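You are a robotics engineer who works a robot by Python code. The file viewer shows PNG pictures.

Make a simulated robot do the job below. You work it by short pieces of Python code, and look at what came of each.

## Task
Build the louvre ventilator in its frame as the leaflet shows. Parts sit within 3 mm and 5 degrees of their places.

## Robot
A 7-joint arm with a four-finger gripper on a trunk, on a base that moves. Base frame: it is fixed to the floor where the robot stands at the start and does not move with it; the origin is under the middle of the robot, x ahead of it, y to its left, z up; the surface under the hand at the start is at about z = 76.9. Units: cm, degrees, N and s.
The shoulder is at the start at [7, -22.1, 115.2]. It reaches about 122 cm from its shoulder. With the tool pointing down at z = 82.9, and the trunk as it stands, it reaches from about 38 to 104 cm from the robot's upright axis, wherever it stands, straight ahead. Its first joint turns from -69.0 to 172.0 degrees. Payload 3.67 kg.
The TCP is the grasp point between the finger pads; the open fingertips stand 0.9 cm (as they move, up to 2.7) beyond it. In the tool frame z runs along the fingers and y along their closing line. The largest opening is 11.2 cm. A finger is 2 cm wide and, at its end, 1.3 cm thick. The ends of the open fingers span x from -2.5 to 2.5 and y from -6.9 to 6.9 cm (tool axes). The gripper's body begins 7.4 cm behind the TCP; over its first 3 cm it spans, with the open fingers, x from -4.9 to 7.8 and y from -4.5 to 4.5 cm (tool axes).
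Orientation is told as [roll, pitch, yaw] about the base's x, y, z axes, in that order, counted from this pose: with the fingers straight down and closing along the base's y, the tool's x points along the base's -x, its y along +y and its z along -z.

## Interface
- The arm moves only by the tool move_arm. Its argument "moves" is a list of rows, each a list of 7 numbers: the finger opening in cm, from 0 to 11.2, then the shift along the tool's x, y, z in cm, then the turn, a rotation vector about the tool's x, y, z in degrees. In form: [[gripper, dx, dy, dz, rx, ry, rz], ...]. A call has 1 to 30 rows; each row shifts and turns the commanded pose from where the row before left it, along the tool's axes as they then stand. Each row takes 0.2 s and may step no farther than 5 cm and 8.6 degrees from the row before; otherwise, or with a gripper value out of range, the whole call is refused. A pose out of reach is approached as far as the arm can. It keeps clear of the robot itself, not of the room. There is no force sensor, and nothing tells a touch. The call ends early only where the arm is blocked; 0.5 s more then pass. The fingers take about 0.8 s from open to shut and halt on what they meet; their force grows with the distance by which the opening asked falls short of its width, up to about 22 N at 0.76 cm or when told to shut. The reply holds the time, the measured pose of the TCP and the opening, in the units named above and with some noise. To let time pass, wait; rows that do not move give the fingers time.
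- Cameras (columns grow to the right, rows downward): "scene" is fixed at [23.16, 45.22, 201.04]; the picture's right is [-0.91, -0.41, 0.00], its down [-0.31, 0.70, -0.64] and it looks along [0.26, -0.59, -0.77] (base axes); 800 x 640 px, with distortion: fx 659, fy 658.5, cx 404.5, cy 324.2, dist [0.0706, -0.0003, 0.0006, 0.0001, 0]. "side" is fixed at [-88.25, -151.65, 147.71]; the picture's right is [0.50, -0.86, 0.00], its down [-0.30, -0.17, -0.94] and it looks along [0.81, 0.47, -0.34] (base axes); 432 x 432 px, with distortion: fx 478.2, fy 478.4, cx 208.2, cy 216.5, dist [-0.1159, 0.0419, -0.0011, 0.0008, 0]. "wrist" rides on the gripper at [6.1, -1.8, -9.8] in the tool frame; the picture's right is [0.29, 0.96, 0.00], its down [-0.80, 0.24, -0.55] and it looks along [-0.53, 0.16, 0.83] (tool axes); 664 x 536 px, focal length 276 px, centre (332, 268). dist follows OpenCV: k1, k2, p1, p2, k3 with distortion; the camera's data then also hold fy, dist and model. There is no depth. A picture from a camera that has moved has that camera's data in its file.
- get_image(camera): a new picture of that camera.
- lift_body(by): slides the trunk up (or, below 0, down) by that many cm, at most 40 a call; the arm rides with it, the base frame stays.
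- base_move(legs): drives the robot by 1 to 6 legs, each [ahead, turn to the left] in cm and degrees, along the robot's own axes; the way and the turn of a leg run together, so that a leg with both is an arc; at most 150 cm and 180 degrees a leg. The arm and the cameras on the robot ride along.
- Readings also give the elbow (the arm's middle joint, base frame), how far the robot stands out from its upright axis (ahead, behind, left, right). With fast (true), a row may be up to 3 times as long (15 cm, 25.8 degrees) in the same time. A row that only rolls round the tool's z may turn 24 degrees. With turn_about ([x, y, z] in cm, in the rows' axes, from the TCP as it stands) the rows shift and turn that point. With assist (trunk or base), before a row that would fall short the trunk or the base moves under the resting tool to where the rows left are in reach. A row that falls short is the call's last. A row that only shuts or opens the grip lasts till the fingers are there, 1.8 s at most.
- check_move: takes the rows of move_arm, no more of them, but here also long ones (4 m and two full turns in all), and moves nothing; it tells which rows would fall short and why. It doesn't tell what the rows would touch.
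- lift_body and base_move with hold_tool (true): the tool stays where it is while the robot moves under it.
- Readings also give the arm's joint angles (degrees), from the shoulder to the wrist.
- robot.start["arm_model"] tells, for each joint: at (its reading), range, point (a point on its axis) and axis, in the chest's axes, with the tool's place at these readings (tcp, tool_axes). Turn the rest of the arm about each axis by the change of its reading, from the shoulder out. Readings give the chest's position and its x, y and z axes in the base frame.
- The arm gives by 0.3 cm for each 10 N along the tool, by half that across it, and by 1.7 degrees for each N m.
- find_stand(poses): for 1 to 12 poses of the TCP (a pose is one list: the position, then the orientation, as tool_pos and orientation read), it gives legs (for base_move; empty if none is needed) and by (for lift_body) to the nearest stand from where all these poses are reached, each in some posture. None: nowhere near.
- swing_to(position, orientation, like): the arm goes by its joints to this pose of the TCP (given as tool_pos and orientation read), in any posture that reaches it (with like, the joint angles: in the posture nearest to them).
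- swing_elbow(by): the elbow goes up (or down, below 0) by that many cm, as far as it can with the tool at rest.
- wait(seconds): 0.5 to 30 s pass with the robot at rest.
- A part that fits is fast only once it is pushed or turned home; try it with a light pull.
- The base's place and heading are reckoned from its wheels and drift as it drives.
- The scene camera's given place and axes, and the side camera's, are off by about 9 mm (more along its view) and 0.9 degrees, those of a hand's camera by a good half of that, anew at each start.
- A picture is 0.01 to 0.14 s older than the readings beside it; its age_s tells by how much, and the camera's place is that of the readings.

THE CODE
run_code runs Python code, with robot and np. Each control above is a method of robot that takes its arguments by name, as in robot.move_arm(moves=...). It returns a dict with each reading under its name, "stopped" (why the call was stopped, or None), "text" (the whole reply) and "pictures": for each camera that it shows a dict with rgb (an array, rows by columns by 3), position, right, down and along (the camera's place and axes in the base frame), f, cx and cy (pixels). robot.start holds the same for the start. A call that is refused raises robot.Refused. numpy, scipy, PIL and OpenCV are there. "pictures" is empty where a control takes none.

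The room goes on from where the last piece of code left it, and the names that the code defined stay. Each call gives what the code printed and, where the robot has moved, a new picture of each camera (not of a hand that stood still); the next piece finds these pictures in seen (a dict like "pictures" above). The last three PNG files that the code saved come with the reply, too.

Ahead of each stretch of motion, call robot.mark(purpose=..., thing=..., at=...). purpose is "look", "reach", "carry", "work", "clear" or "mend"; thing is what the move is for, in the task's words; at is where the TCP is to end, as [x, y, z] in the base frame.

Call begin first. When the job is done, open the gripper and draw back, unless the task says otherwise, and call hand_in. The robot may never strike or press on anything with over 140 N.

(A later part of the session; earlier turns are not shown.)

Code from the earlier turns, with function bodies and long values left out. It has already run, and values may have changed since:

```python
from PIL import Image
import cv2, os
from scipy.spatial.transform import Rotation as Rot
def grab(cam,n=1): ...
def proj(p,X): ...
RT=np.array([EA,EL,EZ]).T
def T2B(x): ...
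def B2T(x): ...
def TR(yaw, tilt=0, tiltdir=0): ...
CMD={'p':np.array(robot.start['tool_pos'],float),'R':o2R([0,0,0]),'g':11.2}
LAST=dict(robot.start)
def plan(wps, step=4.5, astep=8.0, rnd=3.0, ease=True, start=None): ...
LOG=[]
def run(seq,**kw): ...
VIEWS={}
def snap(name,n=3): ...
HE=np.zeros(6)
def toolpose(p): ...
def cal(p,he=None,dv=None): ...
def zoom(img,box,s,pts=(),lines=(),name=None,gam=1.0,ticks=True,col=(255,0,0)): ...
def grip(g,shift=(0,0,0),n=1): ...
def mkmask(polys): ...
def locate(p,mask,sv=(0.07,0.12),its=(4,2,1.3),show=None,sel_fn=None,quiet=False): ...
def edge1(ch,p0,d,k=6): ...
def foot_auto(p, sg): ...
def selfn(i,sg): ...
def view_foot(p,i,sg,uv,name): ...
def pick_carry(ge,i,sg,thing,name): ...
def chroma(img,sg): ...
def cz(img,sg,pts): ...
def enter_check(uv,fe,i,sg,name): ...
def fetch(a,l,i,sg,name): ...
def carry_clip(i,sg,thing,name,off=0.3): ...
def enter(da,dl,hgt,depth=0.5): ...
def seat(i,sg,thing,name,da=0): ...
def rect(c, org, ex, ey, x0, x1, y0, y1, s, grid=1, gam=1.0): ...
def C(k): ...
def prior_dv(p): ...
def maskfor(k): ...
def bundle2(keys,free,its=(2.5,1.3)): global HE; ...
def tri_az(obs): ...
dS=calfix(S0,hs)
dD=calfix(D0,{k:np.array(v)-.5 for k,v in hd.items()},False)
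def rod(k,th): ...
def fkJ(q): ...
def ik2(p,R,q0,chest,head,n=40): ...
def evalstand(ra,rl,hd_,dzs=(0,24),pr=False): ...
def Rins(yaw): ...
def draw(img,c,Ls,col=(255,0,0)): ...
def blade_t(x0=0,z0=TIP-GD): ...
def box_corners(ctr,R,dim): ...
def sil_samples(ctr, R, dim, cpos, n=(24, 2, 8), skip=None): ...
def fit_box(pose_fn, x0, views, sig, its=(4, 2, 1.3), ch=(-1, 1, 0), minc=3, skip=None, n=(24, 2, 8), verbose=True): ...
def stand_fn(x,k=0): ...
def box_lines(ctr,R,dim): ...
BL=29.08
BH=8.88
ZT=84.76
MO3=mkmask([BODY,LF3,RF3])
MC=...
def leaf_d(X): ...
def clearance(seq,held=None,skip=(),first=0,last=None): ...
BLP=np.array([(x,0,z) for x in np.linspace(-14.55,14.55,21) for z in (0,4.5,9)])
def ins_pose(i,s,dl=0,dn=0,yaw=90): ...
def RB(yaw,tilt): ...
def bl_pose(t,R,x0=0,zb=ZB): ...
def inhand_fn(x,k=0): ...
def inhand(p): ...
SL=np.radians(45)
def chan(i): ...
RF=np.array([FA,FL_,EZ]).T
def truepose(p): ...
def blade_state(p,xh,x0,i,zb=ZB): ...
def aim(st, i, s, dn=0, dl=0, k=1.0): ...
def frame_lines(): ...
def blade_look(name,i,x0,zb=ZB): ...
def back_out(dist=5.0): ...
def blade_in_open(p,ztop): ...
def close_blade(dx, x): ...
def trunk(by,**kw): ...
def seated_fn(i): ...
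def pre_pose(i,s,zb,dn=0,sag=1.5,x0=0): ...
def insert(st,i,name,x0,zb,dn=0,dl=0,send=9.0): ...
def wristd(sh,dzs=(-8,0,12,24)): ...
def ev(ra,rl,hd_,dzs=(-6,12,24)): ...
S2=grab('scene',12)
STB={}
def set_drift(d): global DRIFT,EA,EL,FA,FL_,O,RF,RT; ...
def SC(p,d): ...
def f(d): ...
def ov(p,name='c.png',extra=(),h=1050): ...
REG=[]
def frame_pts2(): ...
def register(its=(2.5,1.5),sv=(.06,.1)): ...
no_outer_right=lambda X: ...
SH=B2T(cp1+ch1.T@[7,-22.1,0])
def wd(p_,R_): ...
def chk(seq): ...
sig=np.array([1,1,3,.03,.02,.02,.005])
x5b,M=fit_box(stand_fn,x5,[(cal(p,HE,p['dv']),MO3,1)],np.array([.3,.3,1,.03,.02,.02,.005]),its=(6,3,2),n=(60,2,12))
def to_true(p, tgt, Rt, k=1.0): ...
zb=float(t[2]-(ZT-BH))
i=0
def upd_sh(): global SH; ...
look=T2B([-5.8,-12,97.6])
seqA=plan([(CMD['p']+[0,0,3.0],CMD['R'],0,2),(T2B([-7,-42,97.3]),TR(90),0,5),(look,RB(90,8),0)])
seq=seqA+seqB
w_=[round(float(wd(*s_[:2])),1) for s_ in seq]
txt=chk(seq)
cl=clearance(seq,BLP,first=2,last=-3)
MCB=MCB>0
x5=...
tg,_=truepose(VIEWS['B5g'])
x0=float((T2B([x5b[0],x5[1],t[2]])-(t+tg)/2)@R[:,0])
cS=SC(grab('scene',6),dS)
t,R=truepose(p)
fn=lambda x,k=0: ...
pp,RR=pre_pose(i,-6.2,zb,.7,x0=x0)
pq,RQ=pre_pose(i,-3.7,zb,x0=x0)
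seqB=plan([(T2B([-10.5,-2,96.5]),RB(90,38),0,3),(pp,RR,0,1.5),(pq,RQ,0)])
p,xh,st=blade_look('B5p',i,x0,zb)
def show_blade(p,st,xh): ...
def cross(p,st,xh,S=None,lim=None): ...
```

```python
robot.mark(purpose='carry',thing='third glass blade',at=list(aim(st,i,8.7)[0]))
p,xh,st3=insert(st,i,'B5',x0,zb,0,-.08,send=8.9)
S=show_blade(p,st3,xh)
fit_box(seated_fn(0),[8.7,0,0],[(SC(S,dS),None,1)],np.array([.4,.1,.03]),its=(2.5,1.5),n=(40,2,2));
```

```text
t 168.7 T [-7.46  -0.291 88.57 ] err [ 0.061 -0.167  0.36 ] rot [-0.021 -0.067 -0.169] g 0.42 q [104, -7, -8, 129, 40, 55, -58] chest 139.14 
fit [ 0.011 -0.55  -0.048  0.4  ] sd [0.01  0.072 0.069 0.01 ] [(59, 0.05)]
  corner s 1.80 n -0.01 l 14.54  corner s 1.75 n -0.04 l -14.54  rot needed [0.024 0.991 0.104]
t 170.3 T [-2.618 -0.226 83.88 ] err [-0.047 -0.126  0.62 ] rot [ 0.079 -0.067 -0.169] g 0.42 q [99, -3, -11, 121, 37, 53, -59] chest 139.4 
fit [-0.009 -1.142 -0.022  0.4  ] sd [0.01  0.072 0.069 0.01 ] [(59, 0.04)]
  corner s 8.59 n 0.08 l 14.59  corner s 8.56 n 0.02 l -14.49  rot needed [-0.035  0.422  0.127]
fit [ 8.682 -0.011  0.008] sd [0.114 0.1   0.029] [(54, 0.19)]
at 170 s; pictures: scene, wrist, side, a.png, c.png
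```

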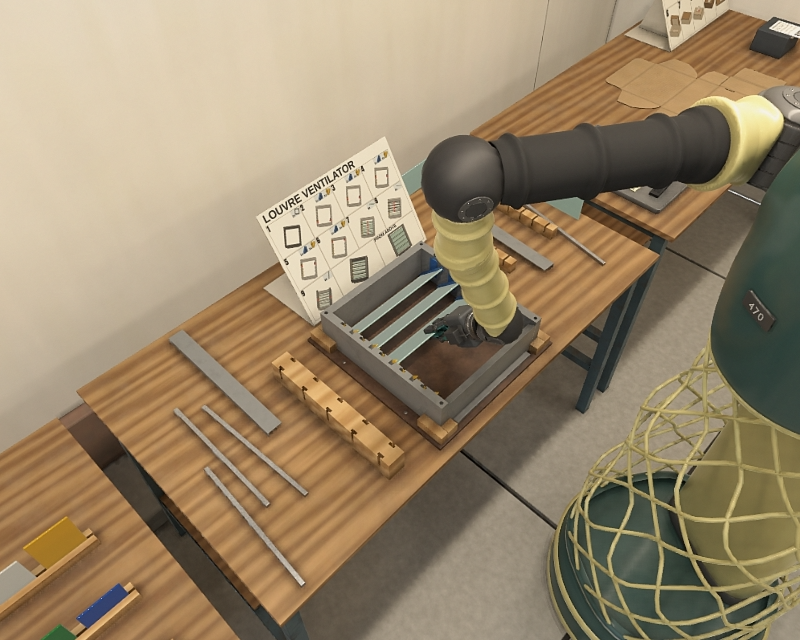

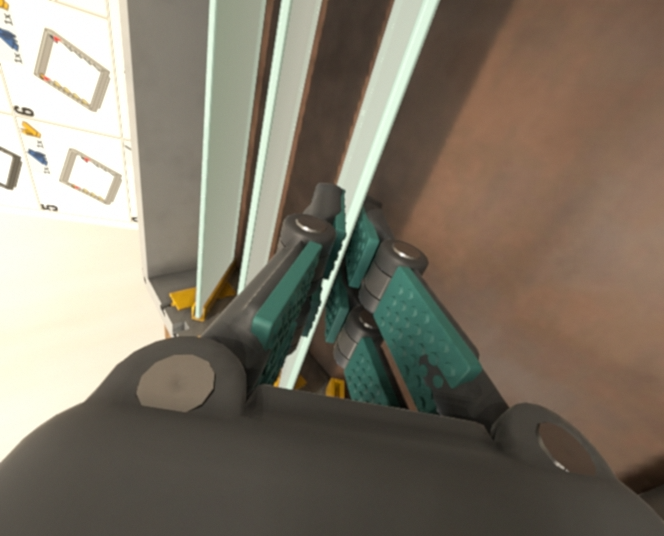

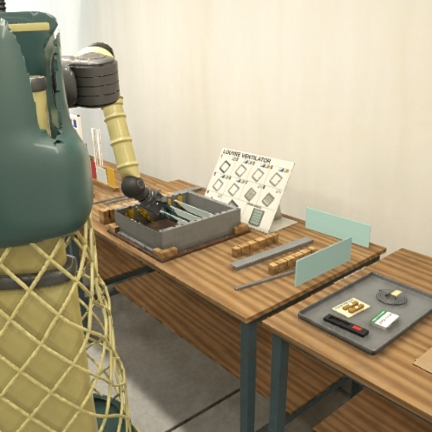

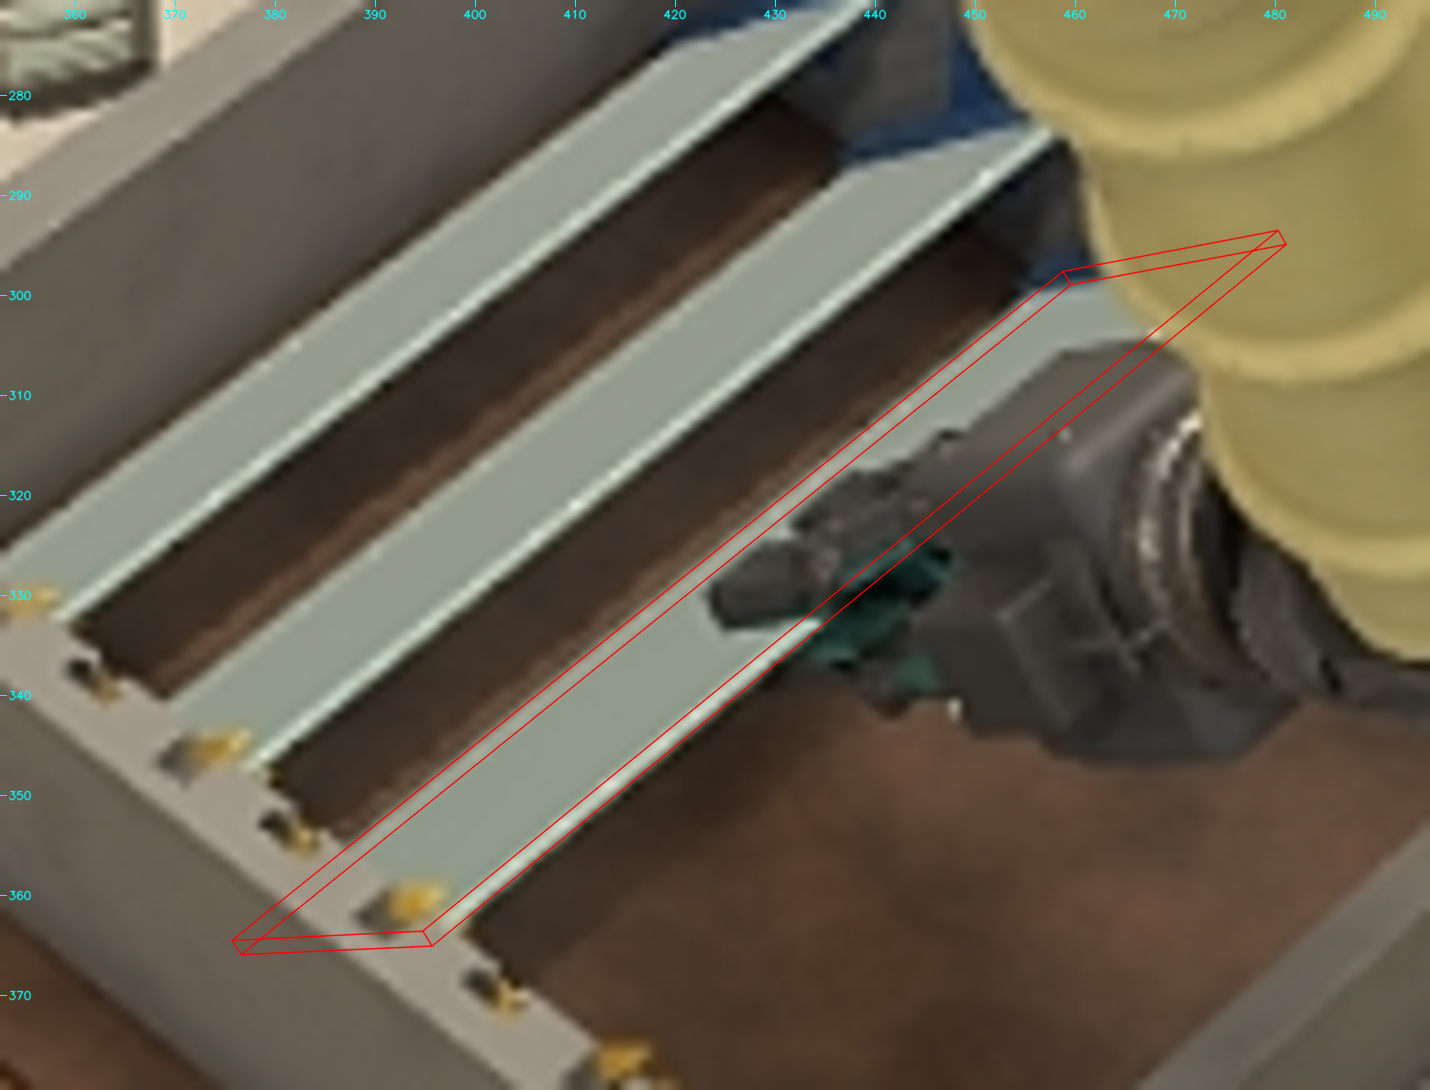

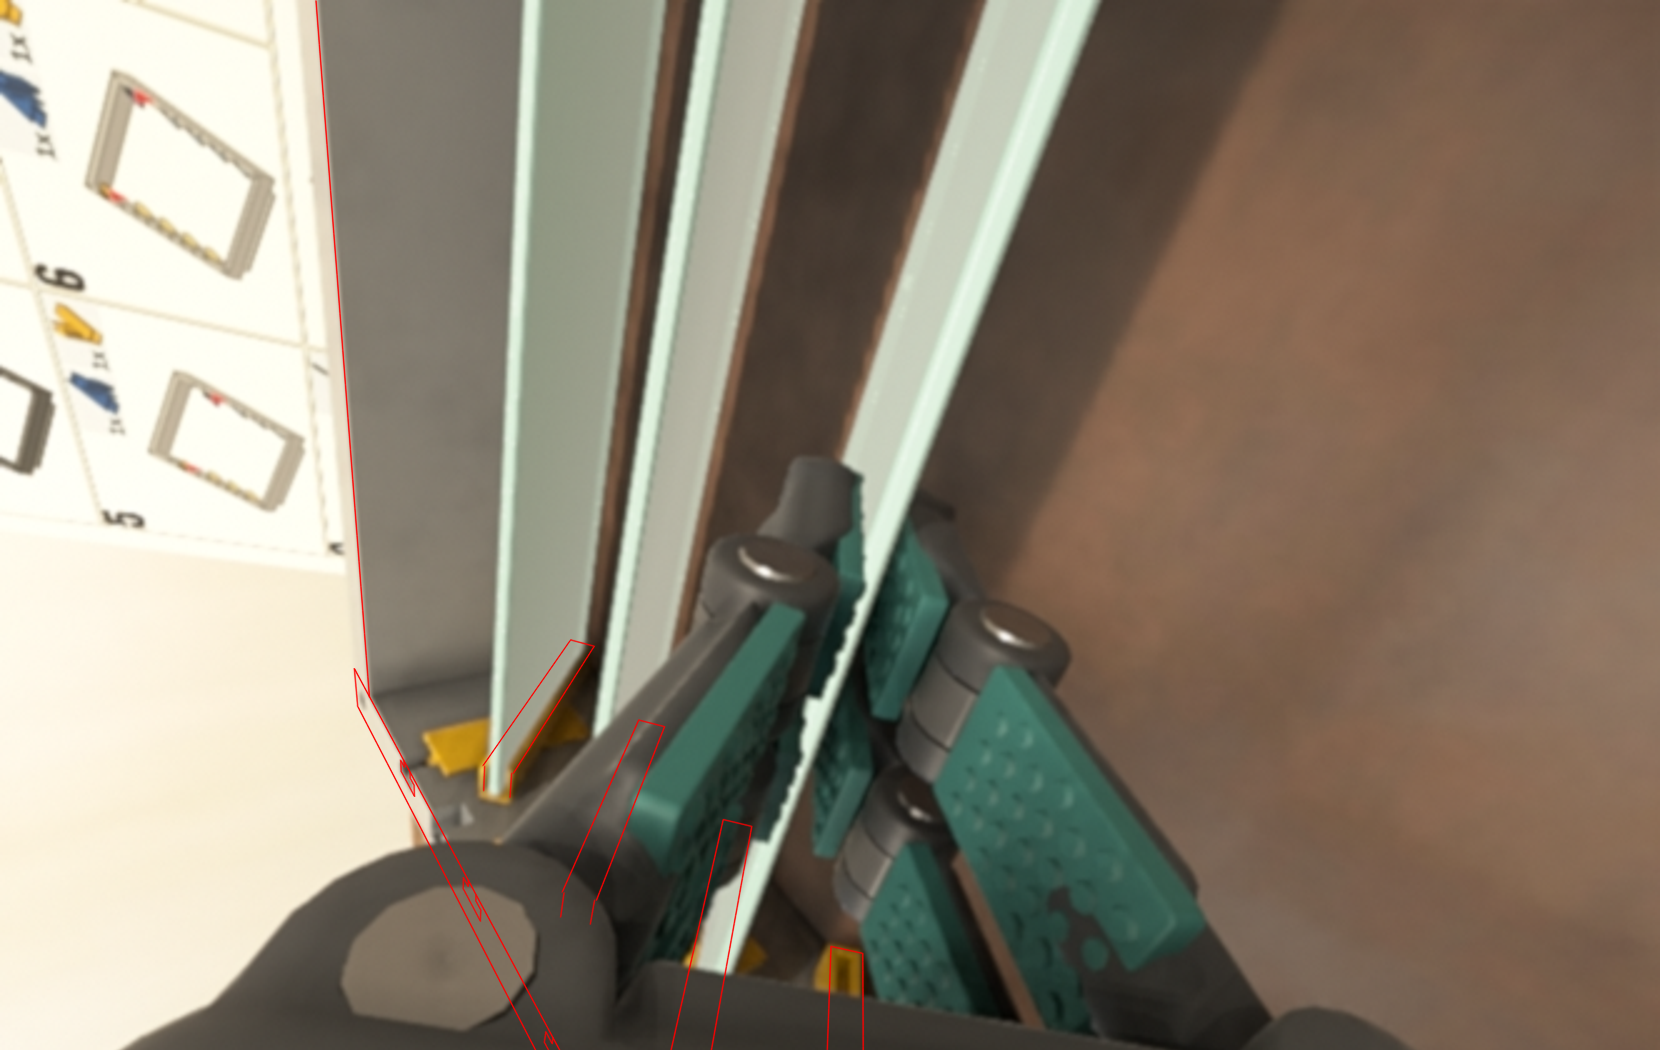

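```python
x4=STB['B4'];g4=T2B([x4[0],x4[1],84.6]);upd_sh()
look=T2B([5,-55,94])
seq=plan([(back_out(6),CMD['R'],2.2,2),(T2B([-5,-10,94]),RB(80,25),2.8,5),(T2B([0,-38,95]),TR(35),3.6,8),(look,TR(8),3.6)],start=dict(CMD,g=2.2))
w_=[round(float(wd(*s_[:2])),1) for s_ in seq];txt=chk(seq);print(w_,txt,clearance(seq,first=3))
assert min(w_)>39.5 and txt.startswith('every')
robot.mark(purpose='clear',thing='third glass blade',at=list(seq[2][0]))
grip(2.2)
robot.mark(purpose='reach',thing='fourth glass blade',at=list(g4))
run(seq)
p=snap('B4look',4);p['dv']=prior_dv(p)
x4b,M=fit_box(stand_fn,list(x4[:3])+[ZT,BL,BH,.4],[(cal(p,HE,p['dv']),MO3,1)],np.array([.5,.5,1,.05,.02,.02,.005]),its=(7,4,2,1.3),n=(40,2,20))
ov(p,extra=box_lines(*stand_fn(x4b)))
```

```text
[54.3, 50.4, 47.6, 45.6, 44.3, 43.9, 44.0, 44.7, 45.9, 47.6, 49.6, 51.9, 54.3, 56.8, 59.5, 60.8] every row is in reach {'frame': (2.9, 3)}
t 171.1 T [-2.634 -0.413 83.62 ] err [-0.062 -0.314  0.36 ] rot [ 0.079 -0.067 -0.169] g 2.17 q [99, -3, -11, 121, 37, 53, -59] chest 139.4 
t 175.5 T [  4.393 -55.05   94.33 ] err [-0.607 -0.05   0.33 ] rot [ 0.311 -0.058 -0.156] g 3.53 q [172, 56, -82, 118, 26, -5, -61] chest 139.26 
fit [ 14.841 -62.297   0.146  84.799  29.08    8.89    0.404] sd [0.012 0.017 0.076 0.048 0.02  0.02  0.005] [(56, 0.1)]
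at 176 s; pictures: scene, wrist, side, c.png
```

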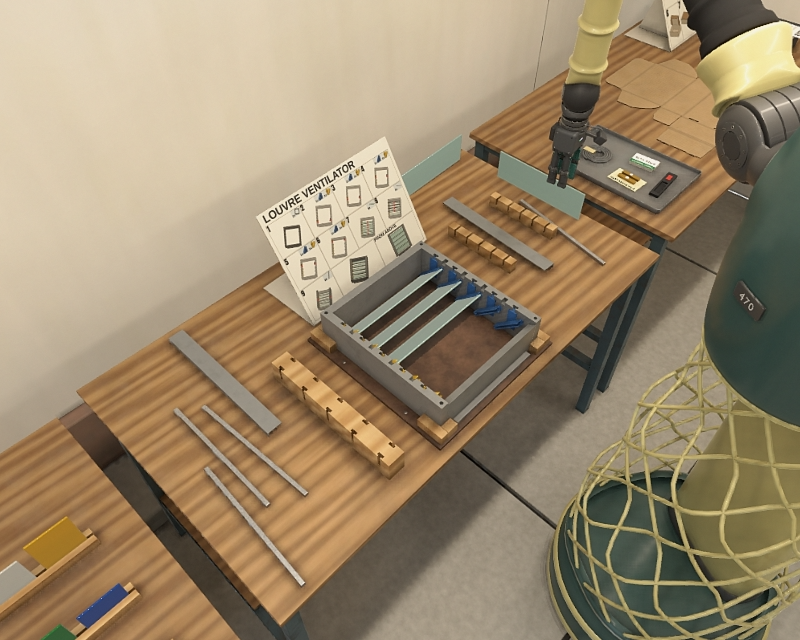

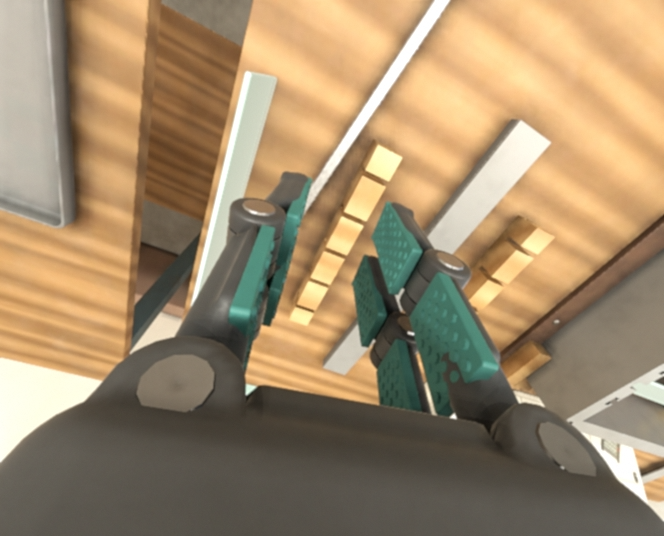

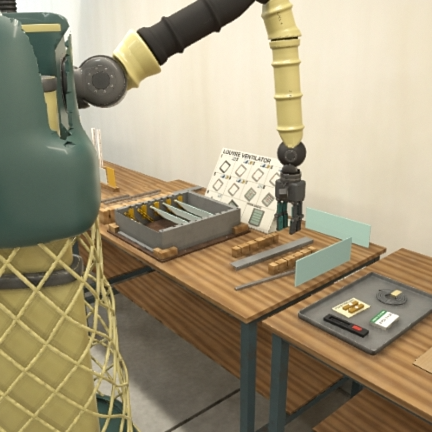

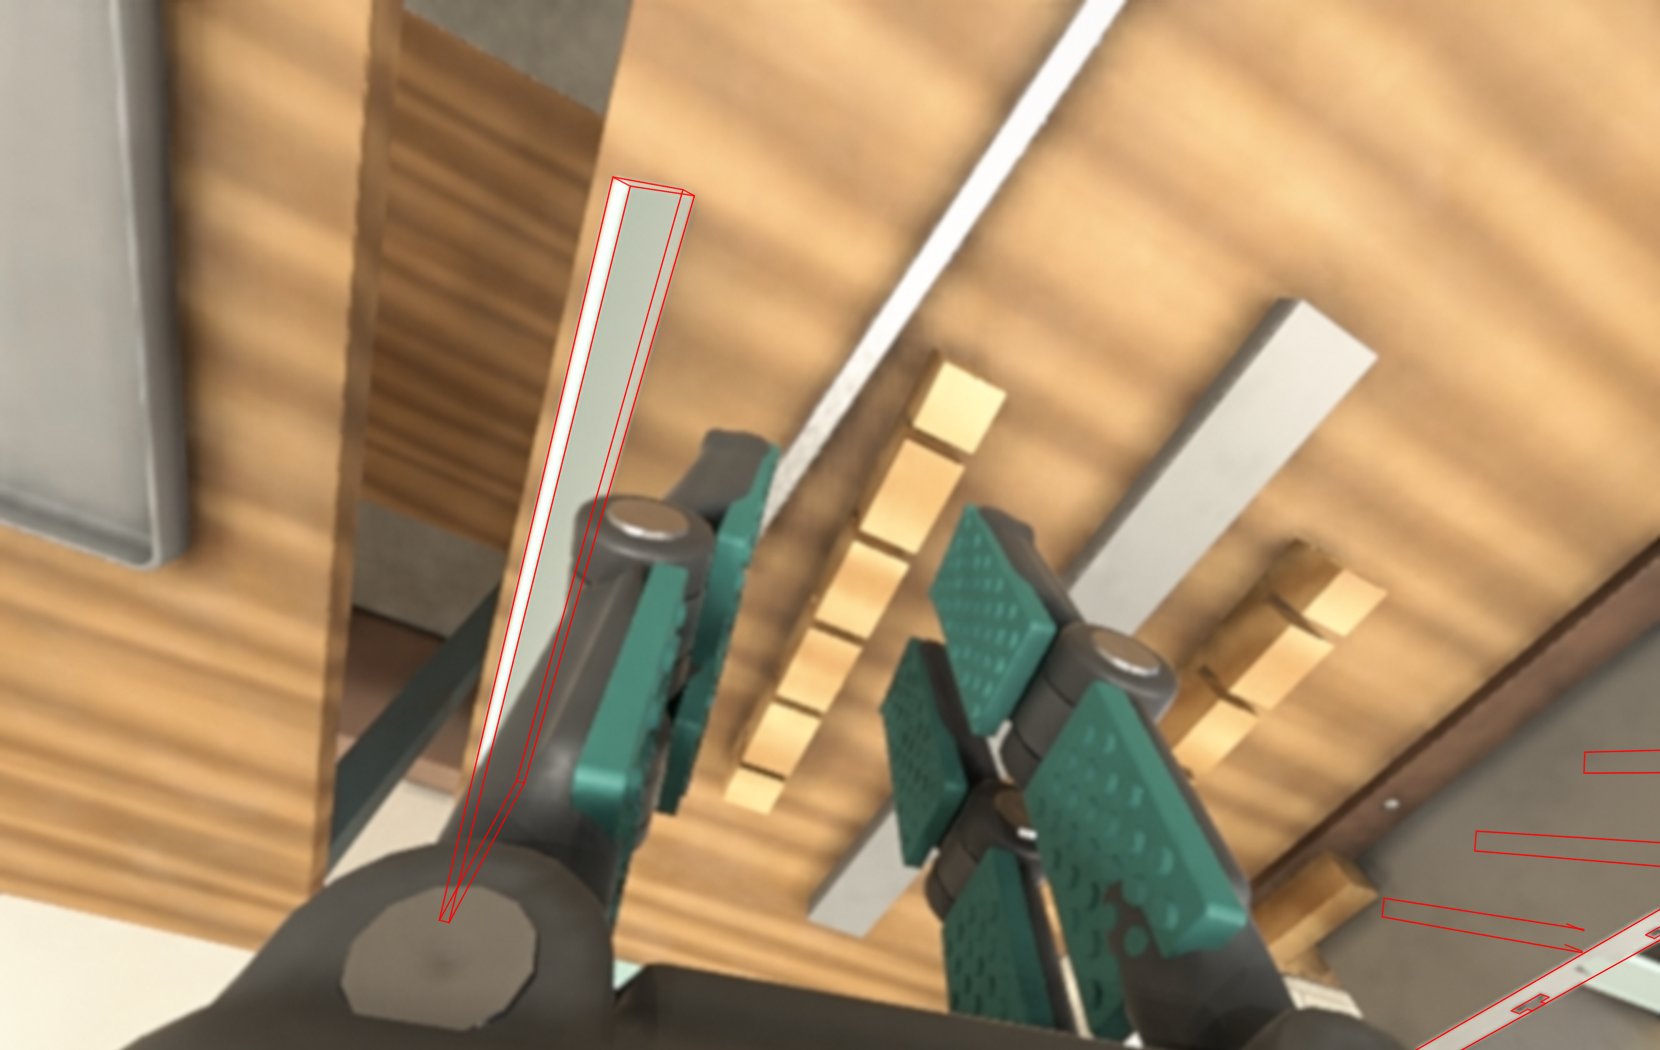

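```python
pg,Rg=to_true(p,T2B([x4b[0],x4b[1],84.6]),TR(x4b[2]),.7)
pg[2]=84.6-.35
seq=plan([(pg+[0,0,5.5],Rg,3.6,2),(pg,Rg,3.6)],step=4.0)
txt=chk(seq);print(txt,[np.round(B2T(s_[0]),1).tolist() for s_ in seq]);assert txt.startswith('every')
run(seq)
p=snap('B4g',3);p['dv']=prior_dv(p);t,R=truepose(p);print(B2T(t),Rot.from_matrix(R@TR(0).T).as_rotvec(degrees=True)@RT)
xo=blade_in_open(p,t[2]-ZT)
x4c,M=fit_box(stand_fn,x4b,[(cal(p,HE,p['dv']),MO3,1)],np.array([.3,.3,1,.1,.02,.02,.005]),its=(6,3,2),n=(60,2,12))
ov(p,extra=box_lines(*stand_fn(x4c)))
```

```text
every row is in reach [[6.5, -56.1, 93.4], [9.3, -58.1, 92.2], [12.1, -60.1, 91.0], [14.8, -62.0, 89.4], [15.2, -62.3, 85.9], [15.2, -62.3, 84.2]]
t 177.2 T [ 15.236 -62.694  83.71 ] err [ 0.077 -0.436 -0.54 ] rot [ 0.178  0.76  -0.305] g 3.53 q [153, 68, -72, 95, 35, -17, -58] chest 139.42 
[ 15.238 -62.818  83.774] [ 0.045  0.714 -0.026]
fit [ 0.615 -0.307  0.178] sd [0.006 0.023 0.024] [(134, 0.18)]
fit [ 14.5   -62.229   0.118  84.724  29.079   8.891   0.404] sd [0.141 0.01  0.024 0.039 0.02  0.02  0.005] [(81, 0.08)]
at 177 s; pictures: scene, wrist, side, c.png
```

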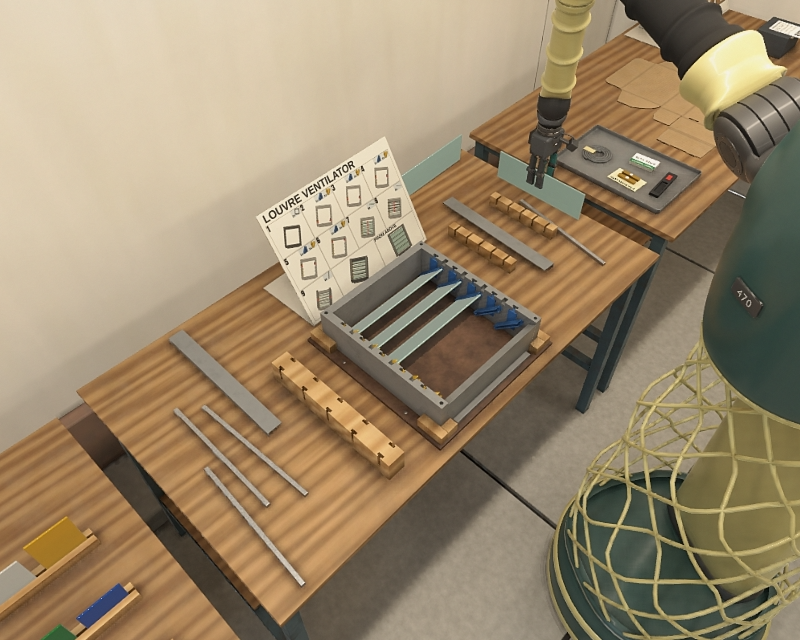

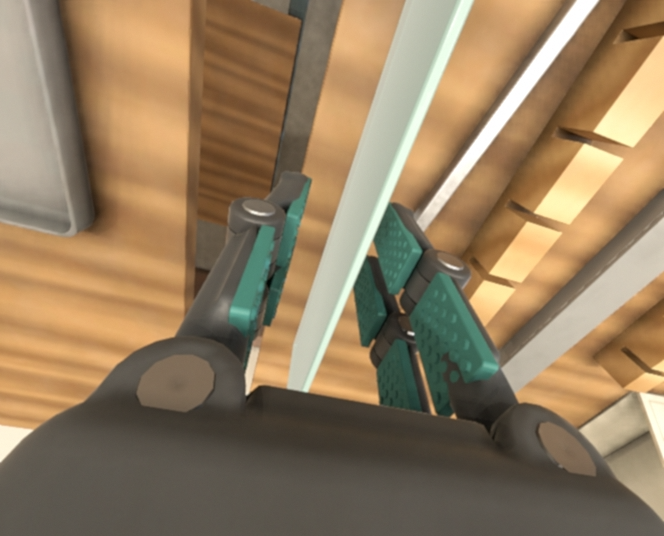

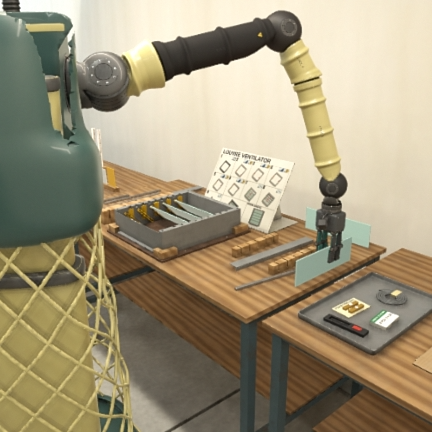

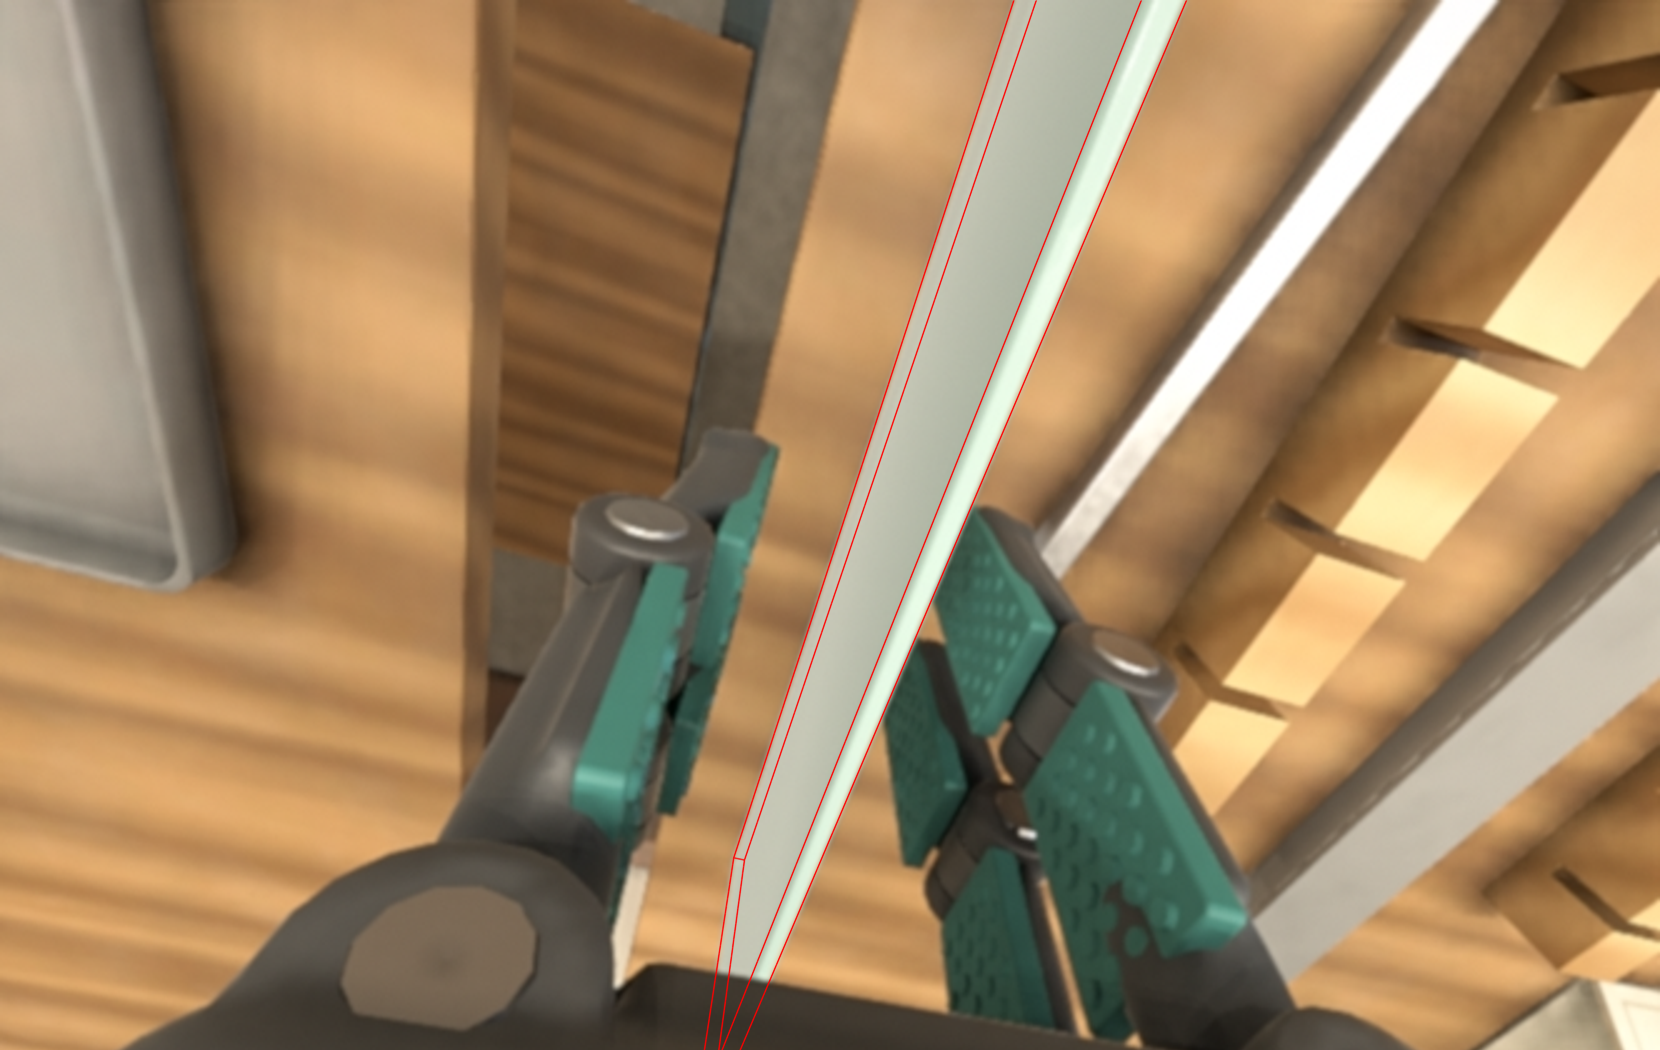

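```python
print(p['r'].keys(),p['r'].get('text'))
p2=snap('B4g2',3);t2,R2=toolpose(p2);print(B2T(t2),Rot.from_matrix(R2@TR(0).T).as_rotvec(degrees=True)@RT, p2.get('age_s'))
t1,R1=toolpose(p);print(B2T(t1),Rot.from_matrix(R1@TR(0).T).as_rotvec(degrees=True)@RT)
xo2=blade_in_open(p2,t2[2]-ZT)
print(np.abs(p2['rgb'].astype(int)-p['rgb']).mean());print(LAST['text'])
```

```text
dict_keys(['stopped', 'text', 'taken']) taken
[ 15.263 -63.109  83.695] [ 0.134  0.762 -0.051] 0.088
[ 15.263 -63.109  83.695] [ 0.134  0.762 -0.051]
fit [ 0.613 -0.307  0.251] sd [0.006 0.023 0.024] [(134, 0.17)]
7.11605002097944
t: 177.2
tool_pos: [50.6, -112.75, 83.71]
orientation: [0.0, 0.8, -20.5]
gripper_width: 3.53
joint angles: [153.0, 68.3, -71.8, 94.7, 34.9, -16.8, -58.4]
elbow: [43.66, -93.84, 152.62]
joints allow a turn about the tool's z of: [250.0, -140.0]
trunk travel left (down, up): [-84.0, 0.0]
robot x, y, heading: [-13.2, -47.11, 37.7]
stands out: [28.0, 28.0, 30.1, 97.9]
chest position: [-10.43, -49.91, 139.42]
chest axes: [[0.7883, 0.6153, 0.0001], [-0.6151, 0.788, 0.0275], [0.0168, -0.0217, 0.9996]]
at 177 s; pictures: none, as the robot has not moved
```

```python
for L_,c_ in LOG[-5:]: print(L_['t'],L_['chest position'],np.round(L_['chest axes'][2],4),L_['joint angles'])
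q_=VIEWS['B4look'];t_,R_=toolpose(q_);print('look: cam-reading',(t_-q_['tool_pos'])@RT)
x4b,M=fit_box(stand_fn,x4b,[(cal(q_,HE,np.zeros(6)),MO3,1)],np.array([.5,.5,1,.05,.02,.02,.005]),its=(4,2,1.3),n=(40,2,20))
p2['dv']=np.zeros(6)
x4c,M=fit_box(stand_fn,x4b,[(cal(p2,HE,p2['dv']),MO3,1)],np.array([.1,.3,1,.1,.02,.02,.005]),its=(8,3,2),n=(60,2,12))
pg,Rg=to_true(p2,T2B([x4b[0],x4c[1],84.5]),TR(x4c[2]))
print((pg-CMD['p'])@RT)
run([((pg+CMD['p'])/2,Rg,3.3),(pg,Rg,2.8),(pg,Rg,2.8)])
p=snap('B4g3',3);p['dv']=prior_dv(p);t,R=toolpose(p);print(B2T(t),Rot.from_matrix(R@TR(0).T).as_rotvec(degrees=True)@RT,LAST['chest position'],LAST['chest axes'][2])
xo=blade_in_open(p,t[2]-ZT)
```

```text
168.7 [-12.67, -46.86, 139.14] [ 0.001 -0.     1.   ] [104.1, -7.0, -7.9, 128.8, 40.4, 55.2, -57.6]
170.3 [-12.73, -46.83, 139.4] [-0. -0.  1.] [99.1, -3.2, -10.9, 121.1, 37.2, 53.2, -58.9]
171.1 [-12.68, -46.88, 139.4] [ 0. -0.  1.] [98.8, -3.1, -10.8, 120.9, 37.2, 53.3, -58.9]
175.5 [-11.33, -48.68, 139.26] [ 0.01  -0.013  1.   ] [171.6, 55.8, -82.5, 118.0, 25.5, -5.4, -60.6]
177.2 [-10.43, -49.91, 139.42] [ 0.017 -0.022  1.   ] [153.0, 68.3, -71.8, 94.7, 34.9, -16.8, -58.4]
look: cam-reading [ 0.17  -0.025  0.088]
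fit [ 14.862 -62.334   0.124  84.836  29.08    8.9     0.408] sd [0.012 0.017 0.076 0.048 0.02  0.02  0.005] [(56, 0.1)]
fit [ 14.774 -62.495   0.083  84.563  29.078   8.899   0.406] sd [0.088 0.009 0.024 0.038 0.02  0.02  0.005] [(83, 0.1)]
[-0.401  0.614  0.805]
t 178.5 T [ 14.    -61.757  85.48 ] err [-0.758 -0.112  0.425] rot [-0.088  0.721 -0.342] g 2.8 q [160, 64, -77, 103, 38, -11, -63] chest 139.52 
[ 13.959 -61.696  85.368] [-0.435 -0.012  0.094] [-8.77, -51.91, 139.52] [0.0287, -0.0365, 0.9989]
fit [-0.3   -0.204  1.068] sd [0.007 0.023 0.05 ] [(165, 0.22)]
at 178 s; pictures: scene, wrist, side
```

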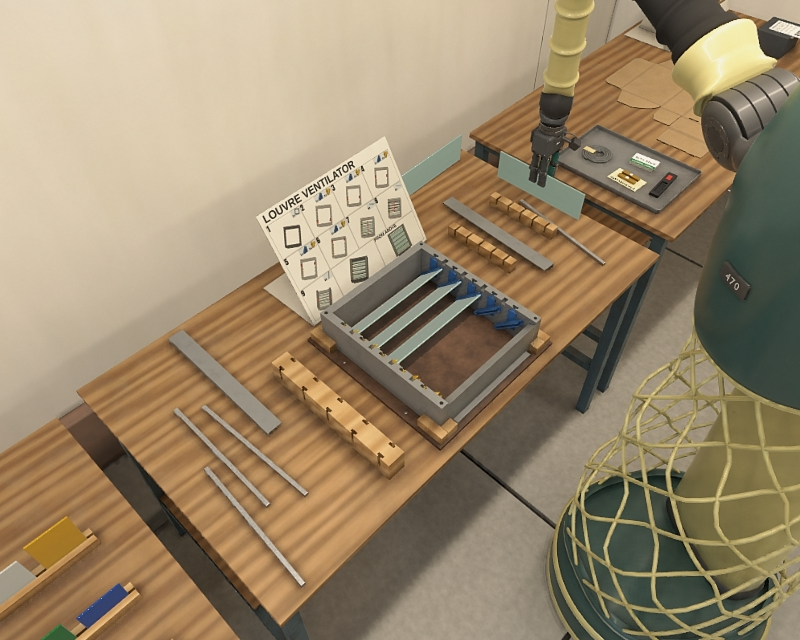

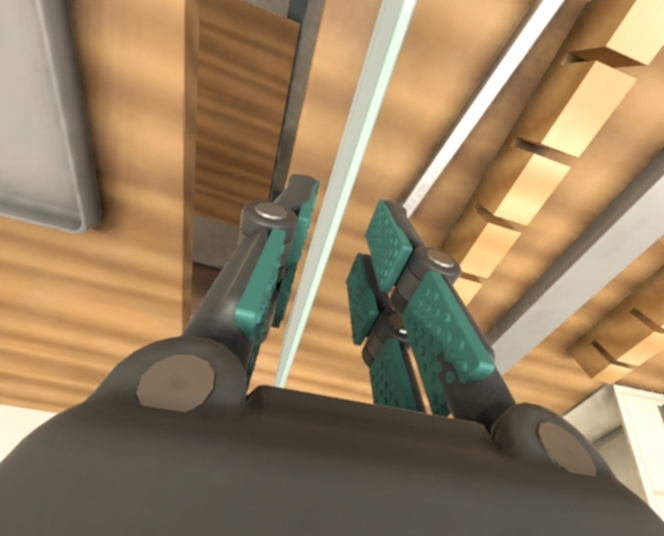

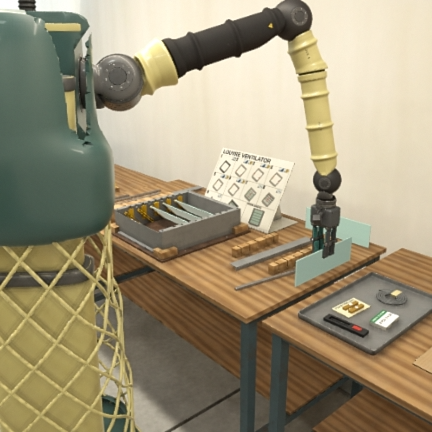

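```python
Sn=grab('scene',4);Dn=grab('side',4)
A=S['rgb'][250:640,520:800];B=Sn['rgb'][250:640,520:800]
mix=np.stack([A.mean(-1),B.mean(-1),B.mean(-1)],-1).astype(np.uint8)
Image.fromarray(np.hstack([A,B,mix])).resize((840*2,390*2),Image.BICUBIC).save('a.png')
Image.fromarray(Dn['rgb']).resize((1296,1296),Image.BICUBIC).save('b.png')
pw=grab('wrist',1);t_,R_=toolpose(pw);print(B2T(t_));print(LAST['text']);print({k:(v if k!='pictures' else None) for k,v in robot.start.items() if k not in('text','arm_model')})
```

```text
[ 13.959 -61.696  85.368]
t: 178.5
tool_pos: [49.77, -111.44, 85.48]
orientation: [-0.4, 0.0, -20.4]
gripper_width: 2.8
joint angles: [160.5, 64.3, -76.6, 102.9, 38.4, -10.8, -63.4]
elbow: [42.25, -93.89, 157.07]
joints allow a turn about the tool's z of: [250.0, -140.0]
trunk travel left (down, up): [-84.0, 0.0]
robot x, y, heading: [-13.2, -47.11, 37.7]
stands out: [28.0, 28.0, 30.2, 95.7]
chest position: [-8.77, -51.91, 139.52]
chest axes: [[0.7883, 0.6152, -0.0002], [-0.6146, 0.7875, 0.0464], [0.0287, -0.0365, 0.9989]]
{'stopped': None, 't': 0.0, 'tool_pos': [42.67, -59.71, 108.08], 'orientation': [0.1, 0.0, 0.0], 'gripper_width': 11.21, 'joint angles': [169.5, 11.8, -45.0, 123.4, -1.2, -40.8, -45.3], 'elbow': [18.63, -35.36, 164.17], 'trunk travel left (down, up)': [-60.0, 24.0], 'robot x, y, heading': [0.16, -0.06, 0.1], 'stands out': [49.7, 28.0, 30.0, 67.6], 'chest position': [-0.03, -0.08, 115.22], 'chest axes': [[1.0, 0.0, -0.0001], [0.0, 1.0, 0.0005], [0.0001, -0.0005, 1.0]], 'pictures': None}
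at 178 s; pictures: a.png, b.png
```

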